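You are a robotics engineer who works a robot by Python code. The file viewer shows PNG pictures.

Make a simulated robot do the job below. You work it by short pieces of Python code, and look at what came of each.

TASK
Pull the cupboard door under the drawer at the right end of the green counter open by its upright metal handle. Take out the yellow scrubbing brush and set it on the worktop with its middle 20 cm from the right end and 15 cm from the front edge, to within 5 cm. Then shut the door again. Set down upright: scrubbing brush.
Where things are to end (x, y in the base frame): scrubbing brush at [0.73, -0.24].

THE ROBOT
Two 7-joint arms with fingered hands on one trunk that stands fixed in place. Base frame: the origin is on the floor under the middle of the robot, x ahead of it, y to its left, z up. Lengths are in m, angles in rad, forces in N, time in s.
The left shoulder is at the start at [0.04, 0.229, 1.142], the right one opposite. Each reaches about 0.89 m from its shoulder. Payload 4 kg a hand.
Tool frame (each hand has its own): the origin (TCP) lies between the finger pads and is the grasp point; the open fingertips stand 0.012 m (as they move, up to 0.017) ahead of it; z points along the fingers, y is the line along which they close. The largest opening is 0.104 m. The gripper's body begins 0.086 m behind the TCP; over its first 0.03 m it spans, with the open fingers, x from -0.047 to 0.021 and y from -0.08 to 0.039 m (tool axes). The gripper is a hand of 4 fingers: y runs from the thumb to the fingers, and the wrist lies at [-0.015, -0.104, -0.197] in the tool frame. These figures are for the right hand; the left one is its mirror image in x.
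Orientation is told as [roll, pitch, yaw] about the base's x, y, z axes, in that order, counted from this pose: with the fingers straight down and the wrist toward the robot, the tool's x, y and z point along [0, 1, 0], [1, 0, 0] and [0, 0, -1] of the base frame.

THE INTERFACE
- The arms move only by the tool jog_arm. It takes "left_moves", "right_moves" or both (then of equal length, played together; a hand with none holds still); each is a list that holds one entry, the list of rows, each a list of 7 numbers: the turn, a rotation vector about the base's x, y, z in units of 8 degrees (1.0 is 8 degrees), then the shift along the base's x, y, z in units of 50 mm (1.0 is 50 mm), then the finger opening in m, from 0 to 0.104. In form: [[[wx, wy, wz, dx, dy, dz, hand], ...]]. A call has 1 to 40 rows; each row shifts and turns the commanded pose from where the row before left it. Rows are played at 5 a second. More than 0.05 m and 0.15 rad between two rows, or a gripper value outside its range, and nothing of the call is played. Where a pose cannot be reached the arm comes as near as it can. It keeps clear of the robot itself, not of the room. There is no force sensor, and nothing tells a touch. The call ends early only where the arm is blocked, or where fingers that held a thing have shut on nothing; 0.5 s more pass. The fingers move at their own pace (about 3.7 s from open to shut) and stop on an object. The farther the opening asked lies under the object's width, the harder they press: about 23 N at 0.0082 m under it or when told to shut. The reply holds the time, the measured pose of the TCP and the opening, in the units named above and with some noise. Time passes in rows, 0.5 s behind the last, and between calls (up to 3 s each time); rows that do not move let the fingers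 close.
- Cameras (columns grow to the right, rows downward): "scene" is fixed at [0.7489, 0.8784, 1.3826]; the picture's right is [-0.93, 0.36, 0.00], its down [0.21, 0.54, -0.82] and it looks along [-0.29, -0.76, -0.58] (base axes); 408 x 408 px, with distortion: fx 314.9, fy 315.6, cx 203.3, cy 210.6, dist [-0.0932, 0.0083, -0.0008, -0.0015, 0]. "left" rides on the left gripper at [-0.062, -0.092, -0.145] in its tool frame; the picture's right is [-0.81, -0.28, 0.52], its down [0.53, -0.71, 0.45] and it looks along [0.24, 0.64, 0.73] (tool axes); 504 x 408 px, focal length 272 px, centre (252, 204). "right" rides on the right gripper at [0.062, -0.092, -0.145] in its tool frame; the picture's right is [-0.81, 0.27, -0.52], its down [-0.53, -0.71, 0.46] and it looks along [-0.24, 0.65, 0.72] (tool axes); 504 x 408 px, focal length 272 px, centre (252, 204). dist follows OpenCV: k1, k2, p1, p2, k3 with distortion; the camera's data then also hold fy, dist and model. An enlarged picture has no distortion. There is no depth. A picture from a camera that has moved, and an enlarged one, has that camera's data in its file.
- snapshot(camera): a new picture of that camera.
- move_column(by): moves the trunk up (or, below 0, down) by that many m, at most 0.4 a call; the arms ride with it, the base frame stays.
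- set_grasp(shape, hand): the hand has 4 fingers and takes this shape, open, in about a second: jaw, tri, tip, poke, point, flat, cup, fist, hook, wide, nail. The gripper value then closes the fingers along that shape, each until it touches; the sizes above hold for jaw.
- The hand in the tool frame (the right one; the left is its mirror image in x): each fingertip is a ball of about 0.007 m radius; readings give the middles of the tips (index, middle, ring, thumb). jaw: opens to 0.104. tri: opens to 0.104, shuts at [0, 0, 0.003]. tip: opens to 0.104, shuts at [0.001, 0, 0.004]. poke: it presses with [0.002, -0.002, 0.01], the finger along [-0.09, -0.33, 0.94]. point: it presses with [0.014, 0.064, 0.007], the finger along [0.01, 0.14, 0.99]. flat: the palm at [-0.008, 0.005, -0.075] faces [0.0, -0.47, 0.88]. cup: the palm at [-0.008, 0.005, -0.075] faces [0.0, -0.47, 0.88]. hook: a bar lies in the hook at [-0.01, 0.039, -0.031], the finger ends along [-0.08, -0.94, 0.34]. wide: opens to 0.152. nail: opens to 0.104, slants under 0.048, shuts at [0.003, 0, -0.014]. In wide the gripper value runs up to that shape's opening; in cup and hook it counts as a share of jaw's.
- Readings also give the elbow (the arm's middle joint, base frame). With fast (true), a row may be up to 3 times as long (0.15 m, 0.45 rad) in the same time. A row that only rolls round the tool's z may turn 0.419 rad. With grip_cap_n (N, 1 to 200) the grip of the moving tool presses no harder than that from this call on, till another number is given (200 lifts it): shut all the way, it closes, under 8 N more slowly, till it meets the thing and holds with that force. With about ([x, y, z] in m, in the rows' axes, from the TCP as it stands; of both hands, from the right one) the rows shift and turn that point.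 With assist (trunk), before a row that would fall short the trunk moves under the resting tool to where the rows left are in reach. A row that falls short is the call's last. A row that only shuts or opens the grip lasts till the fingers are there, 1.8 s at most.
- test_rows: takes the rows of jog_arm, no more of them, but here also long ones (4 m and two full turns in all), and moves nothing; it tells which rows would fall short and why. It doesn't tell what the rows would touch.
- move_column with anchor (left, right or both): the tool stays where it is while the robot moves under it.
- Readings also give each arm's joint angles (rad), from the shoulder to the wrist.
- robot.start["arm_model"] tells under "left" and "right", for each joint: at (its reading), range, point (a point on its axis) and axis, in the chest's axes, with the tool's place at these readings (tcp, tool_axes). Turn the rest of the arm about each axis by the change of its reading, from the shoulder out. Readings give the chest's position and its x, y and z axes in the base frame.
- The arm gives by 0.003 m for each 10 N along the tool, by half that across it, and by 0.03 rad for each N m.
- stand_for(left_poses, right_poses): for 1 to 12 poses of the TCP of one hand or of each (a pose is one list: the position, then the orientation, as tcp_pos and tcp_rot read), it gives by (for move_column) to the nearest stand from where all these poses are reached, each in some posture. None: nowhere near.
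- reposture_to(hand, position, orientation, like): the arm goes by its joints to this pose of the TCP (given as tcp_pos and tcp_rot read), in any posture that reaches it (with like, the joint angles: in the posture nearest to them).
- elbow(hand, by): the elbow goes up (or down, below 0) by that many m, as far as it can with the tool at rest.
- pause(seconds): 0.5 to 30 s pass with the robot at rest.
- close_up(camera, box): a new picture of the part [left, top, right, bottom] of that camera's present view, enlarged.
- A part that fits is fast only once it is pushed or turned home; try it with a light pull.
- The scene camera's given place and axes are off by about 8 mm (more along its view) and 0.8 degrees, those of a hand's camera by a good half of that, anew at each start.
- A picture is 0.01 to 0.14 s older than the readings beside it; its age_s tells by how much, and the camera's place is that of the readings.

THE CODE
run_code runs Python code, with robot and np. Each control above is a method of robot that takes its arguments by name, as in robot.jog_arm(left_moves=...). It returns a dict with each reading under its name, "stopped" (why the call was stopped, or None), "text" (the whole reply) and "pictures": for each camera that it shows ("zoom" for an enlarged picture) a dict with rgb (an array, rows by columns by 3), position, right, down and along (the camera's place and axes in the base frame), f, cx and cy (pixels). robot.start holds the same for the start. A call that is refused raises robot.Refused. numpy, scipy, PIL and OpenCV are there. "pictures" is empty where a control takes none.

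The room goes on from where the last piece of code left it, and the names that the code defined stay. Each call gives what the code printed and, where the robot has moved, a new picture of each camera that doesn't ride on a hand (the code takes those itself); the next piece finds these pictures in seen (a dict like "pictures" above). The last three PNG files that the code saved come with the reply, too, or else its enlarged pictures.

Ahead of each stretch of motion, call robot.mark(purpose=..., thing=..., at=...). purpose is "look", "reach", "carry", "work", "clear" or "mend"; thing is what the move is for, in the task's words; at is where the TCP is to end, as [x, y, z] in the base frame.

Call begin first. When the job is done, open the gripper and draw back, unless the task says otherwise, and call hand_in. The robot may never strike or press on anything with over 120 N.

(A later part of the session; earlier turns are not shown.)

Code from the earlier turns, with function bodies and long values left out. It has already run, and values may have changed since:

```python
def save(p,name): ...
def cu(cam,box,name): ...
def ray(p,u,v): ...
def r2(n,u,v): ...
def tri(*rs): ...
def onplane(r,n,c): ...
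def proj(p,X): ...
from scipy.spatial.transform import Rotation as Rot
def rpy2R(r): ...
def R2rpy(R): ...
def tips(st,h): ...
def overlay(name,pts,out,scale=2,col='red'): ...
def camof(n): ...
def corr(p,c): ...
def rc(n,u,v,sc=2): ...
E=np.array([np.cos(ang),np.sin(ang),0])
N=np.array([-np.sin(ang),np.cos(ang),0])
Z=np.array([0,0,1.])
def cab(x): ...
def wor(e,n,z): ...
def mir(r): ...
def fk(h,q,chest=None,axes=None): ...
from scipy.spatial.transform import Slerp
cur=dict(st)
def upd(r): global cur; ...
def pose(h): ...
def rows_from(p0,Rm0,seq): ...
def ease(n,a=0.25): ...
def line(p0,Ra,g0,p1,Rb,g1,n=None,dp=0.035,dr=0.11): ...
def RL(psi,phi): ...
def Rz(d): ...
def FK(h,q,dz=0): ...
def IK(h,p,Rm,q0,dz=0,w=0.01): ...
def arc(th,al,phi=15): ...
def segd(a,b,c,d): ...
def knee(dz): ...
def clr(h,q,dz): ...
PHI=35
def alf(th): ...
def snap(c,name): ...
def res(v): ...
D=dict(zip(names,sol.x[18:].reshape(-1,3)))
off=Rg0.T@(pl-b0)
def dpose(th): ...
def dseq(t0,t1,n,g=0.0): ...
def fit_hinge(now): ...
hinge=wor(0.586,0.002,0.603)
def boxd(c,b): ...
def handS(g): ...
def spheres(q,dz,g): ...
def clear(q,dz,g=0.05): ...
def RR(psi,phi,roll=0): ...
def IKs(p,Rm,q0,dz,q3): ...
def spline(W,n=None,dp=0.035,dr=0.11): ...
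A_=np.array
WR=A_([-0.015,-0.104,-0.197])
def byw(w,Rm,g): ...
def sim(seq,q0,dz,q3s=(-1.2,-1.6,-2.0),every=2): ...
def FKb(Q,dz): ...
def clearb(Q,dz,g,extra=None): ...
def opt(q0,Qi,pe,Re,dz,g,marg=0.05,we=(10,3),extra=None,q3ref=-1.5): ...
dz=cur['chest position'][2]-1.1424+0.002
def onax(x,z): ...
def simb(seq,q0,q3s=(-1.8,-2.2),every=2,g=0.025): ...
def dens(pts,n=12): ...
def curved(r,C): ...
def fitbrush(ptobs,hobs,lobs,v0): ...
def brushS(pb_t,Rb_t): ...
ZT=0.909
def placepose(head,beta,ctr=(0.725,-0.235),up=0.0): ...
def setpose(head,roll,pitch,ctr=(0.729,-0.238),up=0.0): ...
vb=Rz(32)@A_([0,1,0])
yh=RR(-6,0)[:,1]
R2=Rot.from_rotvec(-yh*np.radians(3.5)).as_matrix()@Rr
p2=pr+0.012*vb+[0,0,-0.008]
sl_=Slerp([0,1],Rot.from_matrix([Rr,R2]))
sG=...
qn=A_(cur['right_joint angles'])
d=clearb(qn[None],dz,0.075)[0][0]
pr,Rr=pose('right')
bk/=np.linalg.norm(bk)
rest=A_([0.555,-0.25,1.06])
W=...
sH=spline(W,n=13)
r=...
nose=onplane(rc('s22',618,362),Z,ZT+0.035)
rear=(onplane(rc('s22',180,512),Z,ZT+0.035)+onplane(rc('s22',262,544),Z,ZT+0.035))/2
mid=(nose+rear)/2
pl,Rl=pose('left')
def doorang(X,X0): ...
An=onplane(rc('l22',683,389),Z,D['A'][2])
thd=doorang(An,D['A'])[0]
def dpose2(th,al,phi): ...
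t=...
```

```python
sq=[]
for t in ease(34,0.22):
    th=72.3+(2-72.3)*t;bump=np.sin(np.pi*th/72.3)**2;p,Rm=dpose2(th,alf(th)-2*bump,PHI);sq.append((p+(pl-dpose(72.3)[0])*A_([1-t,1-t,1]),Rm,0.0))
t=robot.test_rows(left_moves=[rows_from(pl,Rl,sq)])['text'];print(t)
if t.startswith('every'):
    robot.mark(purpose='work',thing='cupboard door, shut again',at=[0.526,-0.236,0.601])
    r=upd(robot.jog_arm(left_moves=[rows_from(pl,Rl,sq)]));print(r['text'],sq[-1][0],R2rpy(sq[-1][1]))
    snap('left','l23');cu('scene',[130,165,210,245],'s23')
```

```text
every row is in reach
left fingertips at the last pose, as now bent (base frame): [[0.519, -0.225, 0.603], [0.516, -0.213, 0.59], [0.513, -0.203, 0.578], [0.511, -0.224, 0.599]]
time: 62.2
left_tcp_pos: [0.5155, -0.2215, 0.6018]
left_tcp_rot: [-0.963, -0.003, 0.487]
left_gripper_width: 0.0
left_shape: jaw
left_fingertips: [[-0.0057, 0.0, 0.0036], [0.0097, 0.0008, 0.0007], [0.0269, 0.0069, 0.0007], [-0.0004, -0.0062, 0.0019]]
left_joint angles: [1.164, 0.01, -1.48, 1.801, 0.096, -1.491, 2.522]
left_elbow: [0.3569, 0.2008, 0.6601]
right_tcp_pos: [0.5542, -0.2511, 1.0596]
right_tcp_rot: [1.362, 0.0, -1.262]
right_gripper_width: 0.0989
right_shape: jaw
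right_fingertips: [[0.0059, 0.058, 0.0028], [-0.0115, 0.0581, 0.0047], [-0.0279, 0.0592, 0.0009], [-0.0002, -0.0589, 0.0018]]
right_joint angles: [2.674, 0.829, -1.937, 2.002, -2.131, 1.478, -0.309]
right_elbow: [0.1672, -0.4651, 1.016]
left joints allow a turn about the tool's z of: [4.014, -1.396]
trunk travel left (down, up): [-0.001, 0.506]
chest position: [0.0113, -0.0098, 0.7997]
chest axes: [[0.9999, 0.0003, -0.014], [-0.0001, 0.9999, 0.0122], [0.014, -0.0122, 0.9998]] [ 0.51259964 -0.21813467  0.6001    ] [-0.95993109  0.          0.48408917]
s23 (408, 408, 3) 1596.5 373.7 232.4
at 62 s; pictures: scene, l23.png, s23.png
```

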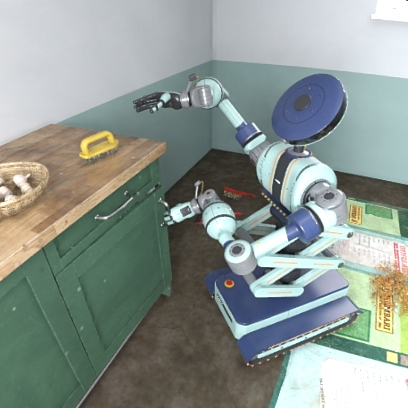

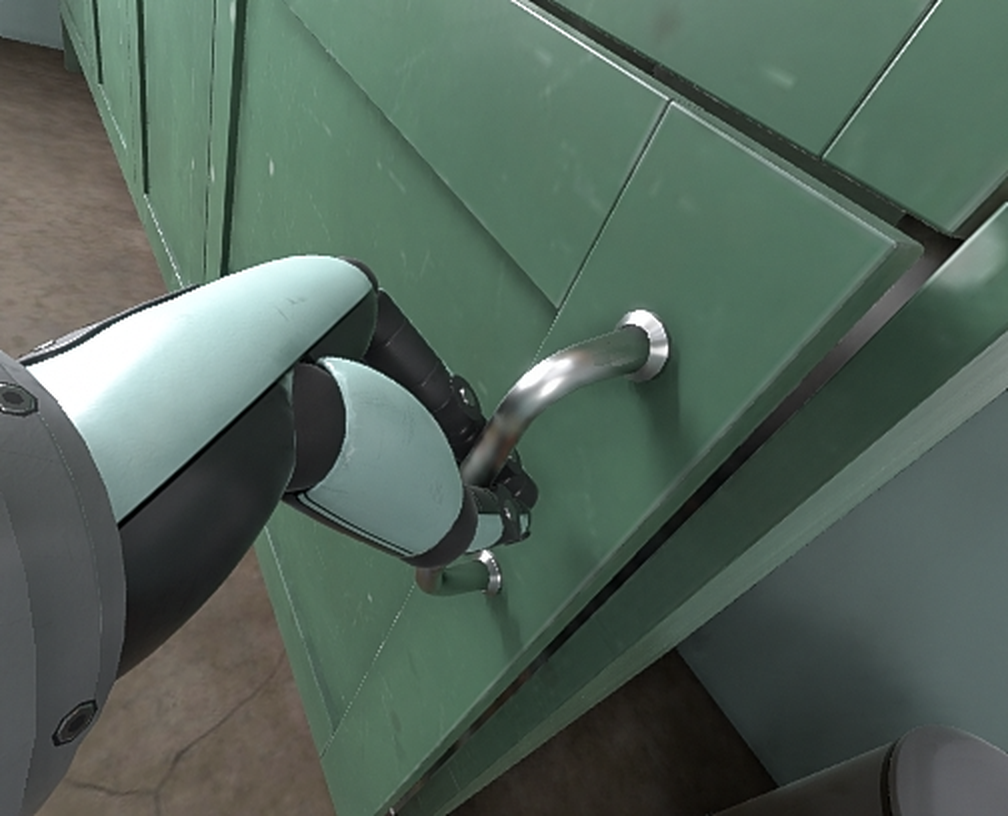

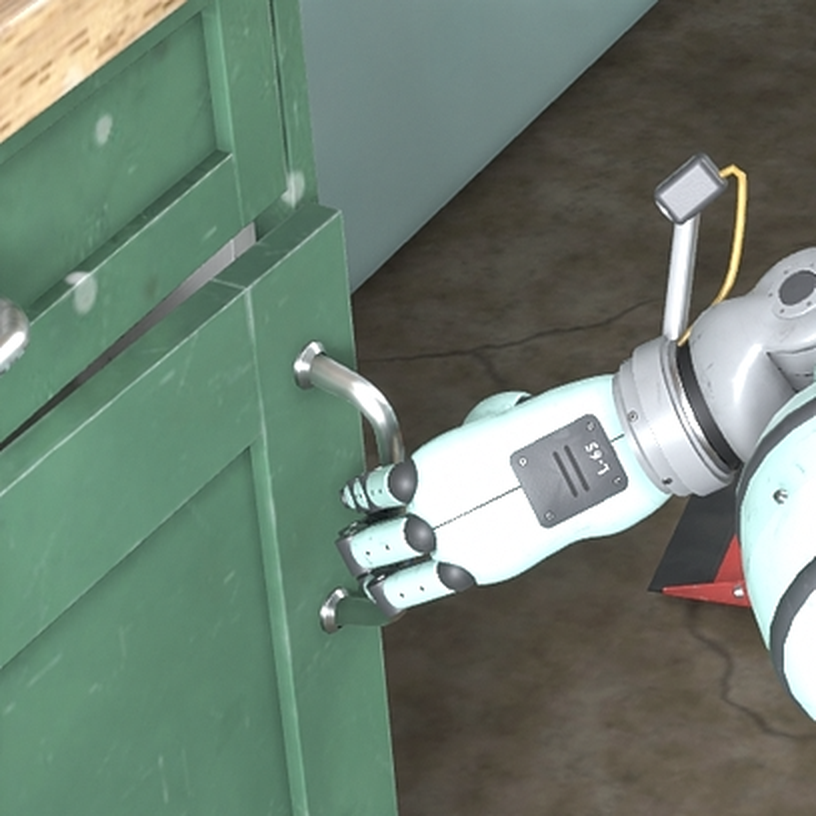

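```python
g1=cab(onplane(rc('l23',644,345),E,E@D['A']+0.0005))[1]-cab(onplane(rc('l3',667,346),E,E@D['A']))[1]
g2=cab(onplane(rc('s23',309,364),E,E@D['A']+0.0005))[1]-cab(onplane(rc('s_h',413,479),E,E@D['A']))[1]
print(g1,g2);gap=(g1+g2)/2
pl,Rl=pose('left')
if 0.01<gap<0.035:
    pe=pl-N*(gap+0.002)-E*0.002
    sq=line(pl,Rl,0,pe,Rz(2)@Rl,0,n=5)
    r=upd(robot.jog_arm(left_moves=[rows_from(pl,Rl,sq)]));print(r['text'][:330],pe)
    snap('left','l24');cu('scene',[130,165,210,245],'s24')
```

```text
0.023000000000000003 0.0246
time: 63.6
left_tcp_pos: [0.5304, -0.2394, 0.6009]
left_tcp_rot: [-0.965, -0.004, 0.525]
left_gripper_width: 0.0
left_shape: jaw
left_fingertips: [[-0.0057, 0.0, 0.0036], [0.0099, 0.0003, 0.0005], [0.0273, 0.0072, -0.0005], [-0.0004, -0.0062, 0.0019]]
left_joint angles: [1.176, -0.058, -1.478, 1.688, 0.096, -1.477, 2.534]
left_e [ 0.53223632 -0.24123666  0.6018    ]
s24 (408, 408, 3) 1596.5 373.7 232.4
at 64 s; pictures: scene, l24.png, s24.png
```

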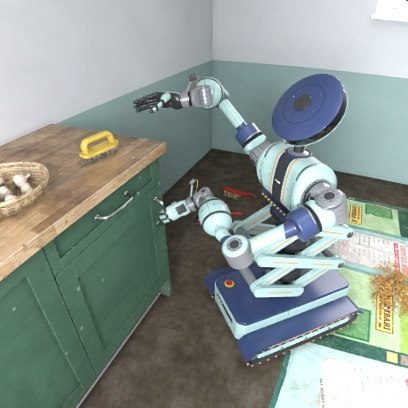

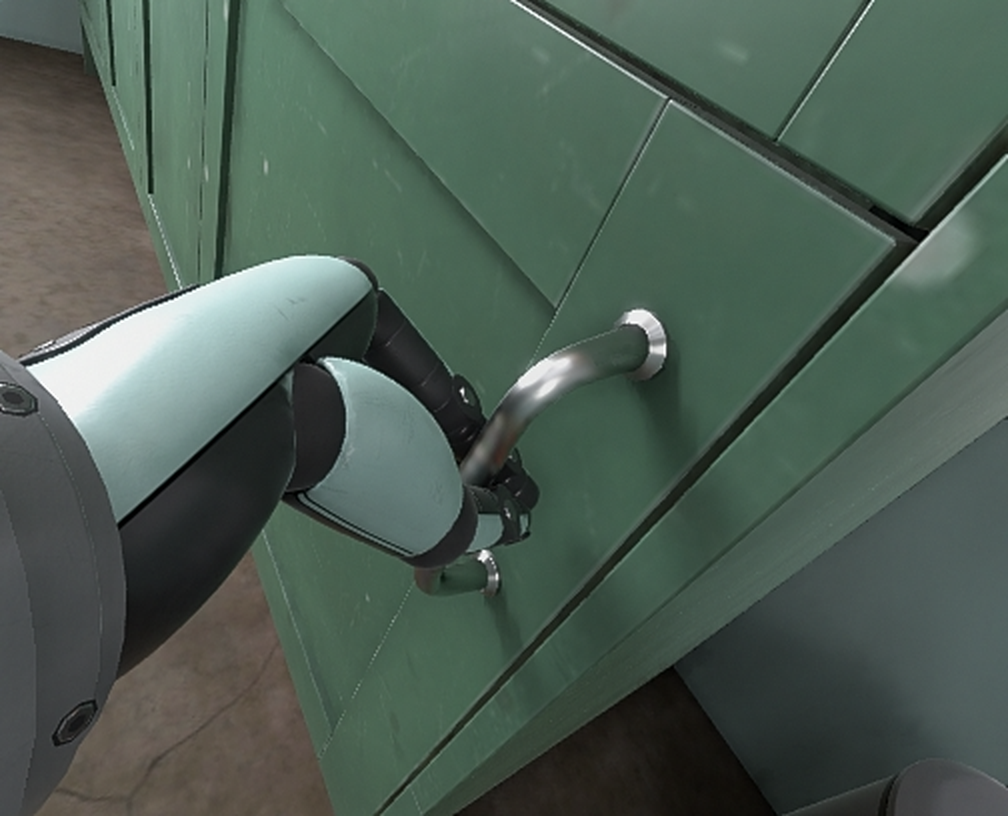

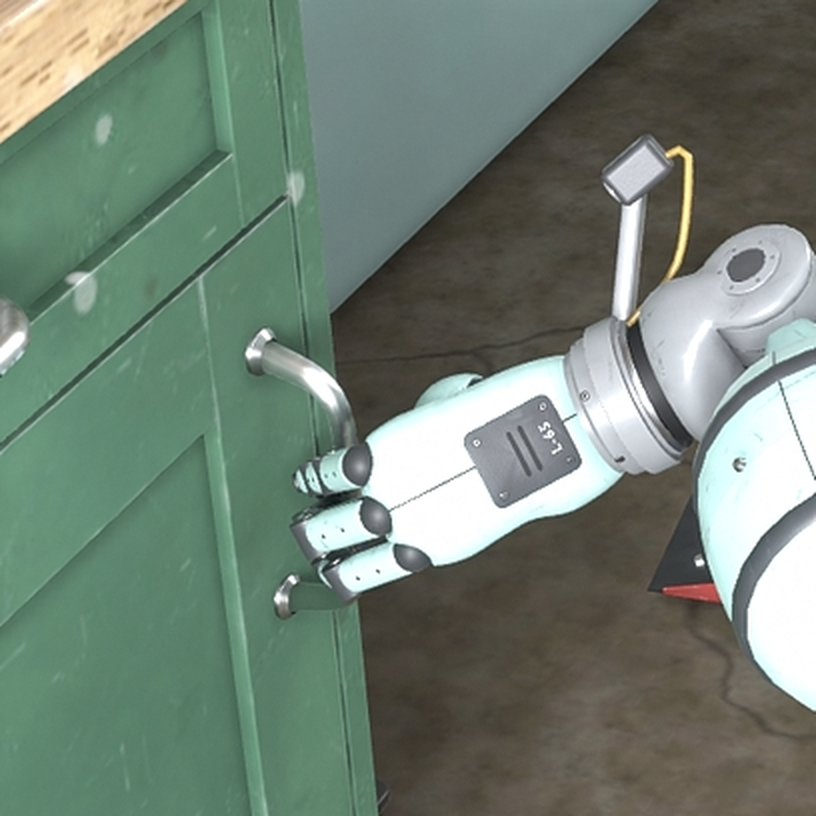

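```python
print('gap',cab(onplane(rc('s24',259,351),E,E@D['A']))[1]-cab(onplane(rc('s_h',413,479),E,E@D['A']))[1])
pl,Rl=pose('left')
pe=pl-0.15*Rl[:,2]+0.02*E
robot.mark(purpose='clear',thing='upright metal handle of the cupboard door',at=[float(x) for x in pe])
sq=[(pl,Rl,0.036)]+spline([(pl,Rl,.036),(pl-0.04*Rl[:,2],Rl,.05),(pe,Rl,.1035)],n=10)
t=robot.test_rows(left_moves=[rows_from(pl,Rl,sq)])['text'];print(t)
if t.startswith('every'):
    r=upd(robot.jog_arm(left_moves=[rows_from(pl,Rl,sq)]));print(r['text'])
    snap('left','l25');cu('scene',[110,135,200,245],'s25');cu('scene',[0,90,230,320],'s26')
```

```text
gap 0.0
every row is in reach
left fingertips at the last pose, as now bent (base frame): [[0.486, -0.124, 0.689], [0.481, -0.114, 0.677], [0.482, -0.101, 0.663], [0.48, -0.124, 0.684]]
time: 67.8
left_tcp_pos: [0.4831, -0.1185, 0.6867]
left_tcp_rot: [-0.965, -0.001, 0.515]
left_gripper_width: 0.096
left_shape: jaw
left_fingertips: [[-0.0052, 0.0564, 0.004], [0.0114, 0.0555, 0.0046], [0.0277, 0.0561, -0.0001], [-0.0001, -0.0566, 0.0017]]
left_joint angles: [1.255, 0.248, -1.33, 2.211, 0.274, -1.717, 2.48]
left_elbow: [0.3642, 0.2849, 0.6975]
right_tcp_pos: [0.5543, -0.2509, 1.0597]
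right_tcp_rot: [1.362, 0.0, -1.262]
right_gripper_width: 0.0989
right_shape: jaw
right_fingertips: [[0.0059, 0.058, 0.0028], [-0.0115, 0.0581, 0.0047], [-0.0279, 0.0592, 0.0009], [-0.0002, -0.0589, 0.0018]]
right_joint angles: [2.674, 0.829, -1.937, 2.002, -2.131, 1.478, -0.311]
right_elbow: [0.1652, -0.463, 1.0181]
left joints allow a turn about the tool's z of: [6.283, -0.873]
trunk travel left (down, up): [-0.001, 0.506]
chest position: [0.0114, -0.0096, 0.7992]
chest axes: [[0.9999, 0.0003, -0.0141], [-0.0001, 0.9999, 0.012], [0.0141, -0.0119, 0.9998]]
s25 (408, 408, 3) 1157.9 383.6 280.6
s26 (408, 408, 3) 531.0 361.6 213.7
at 68 s; pictures: scene, l25.png, s25.png, s26.png
```

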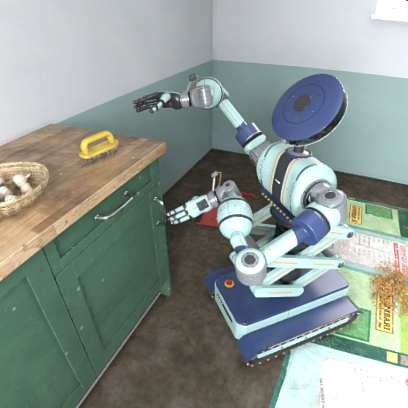

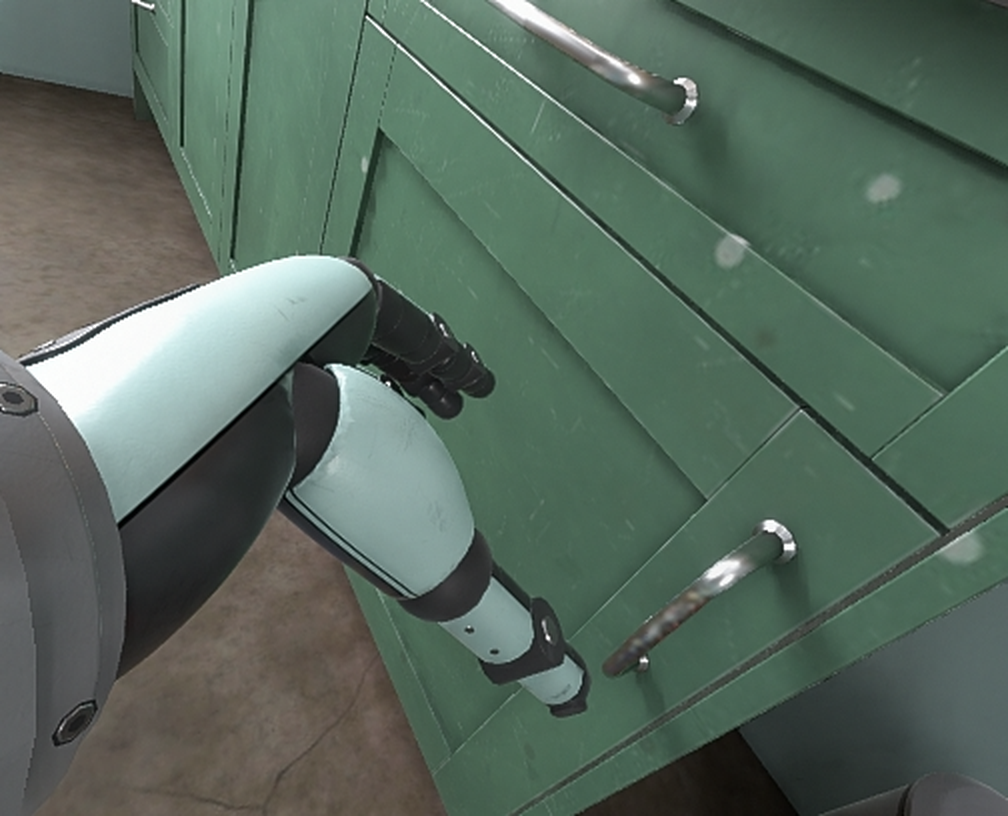

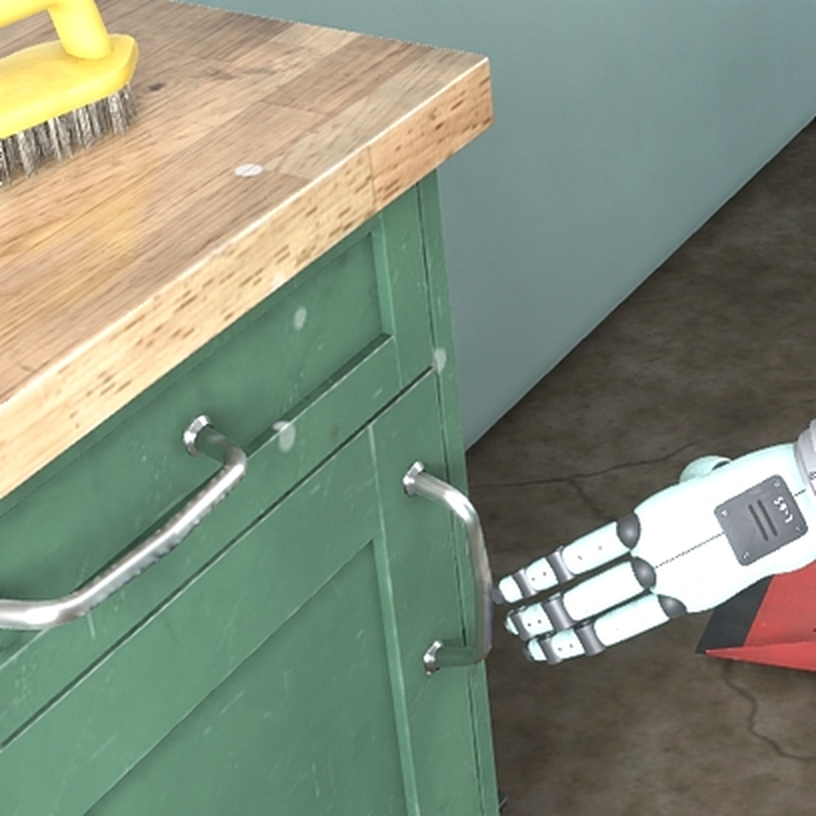

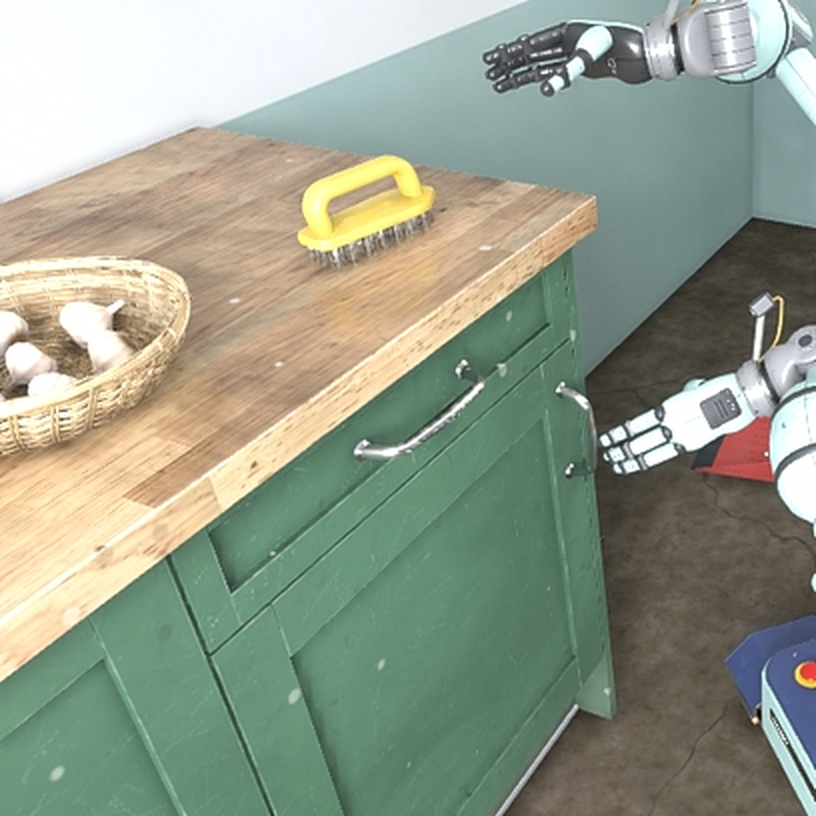

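Request:
hand_in()

```text
Handed in.
```

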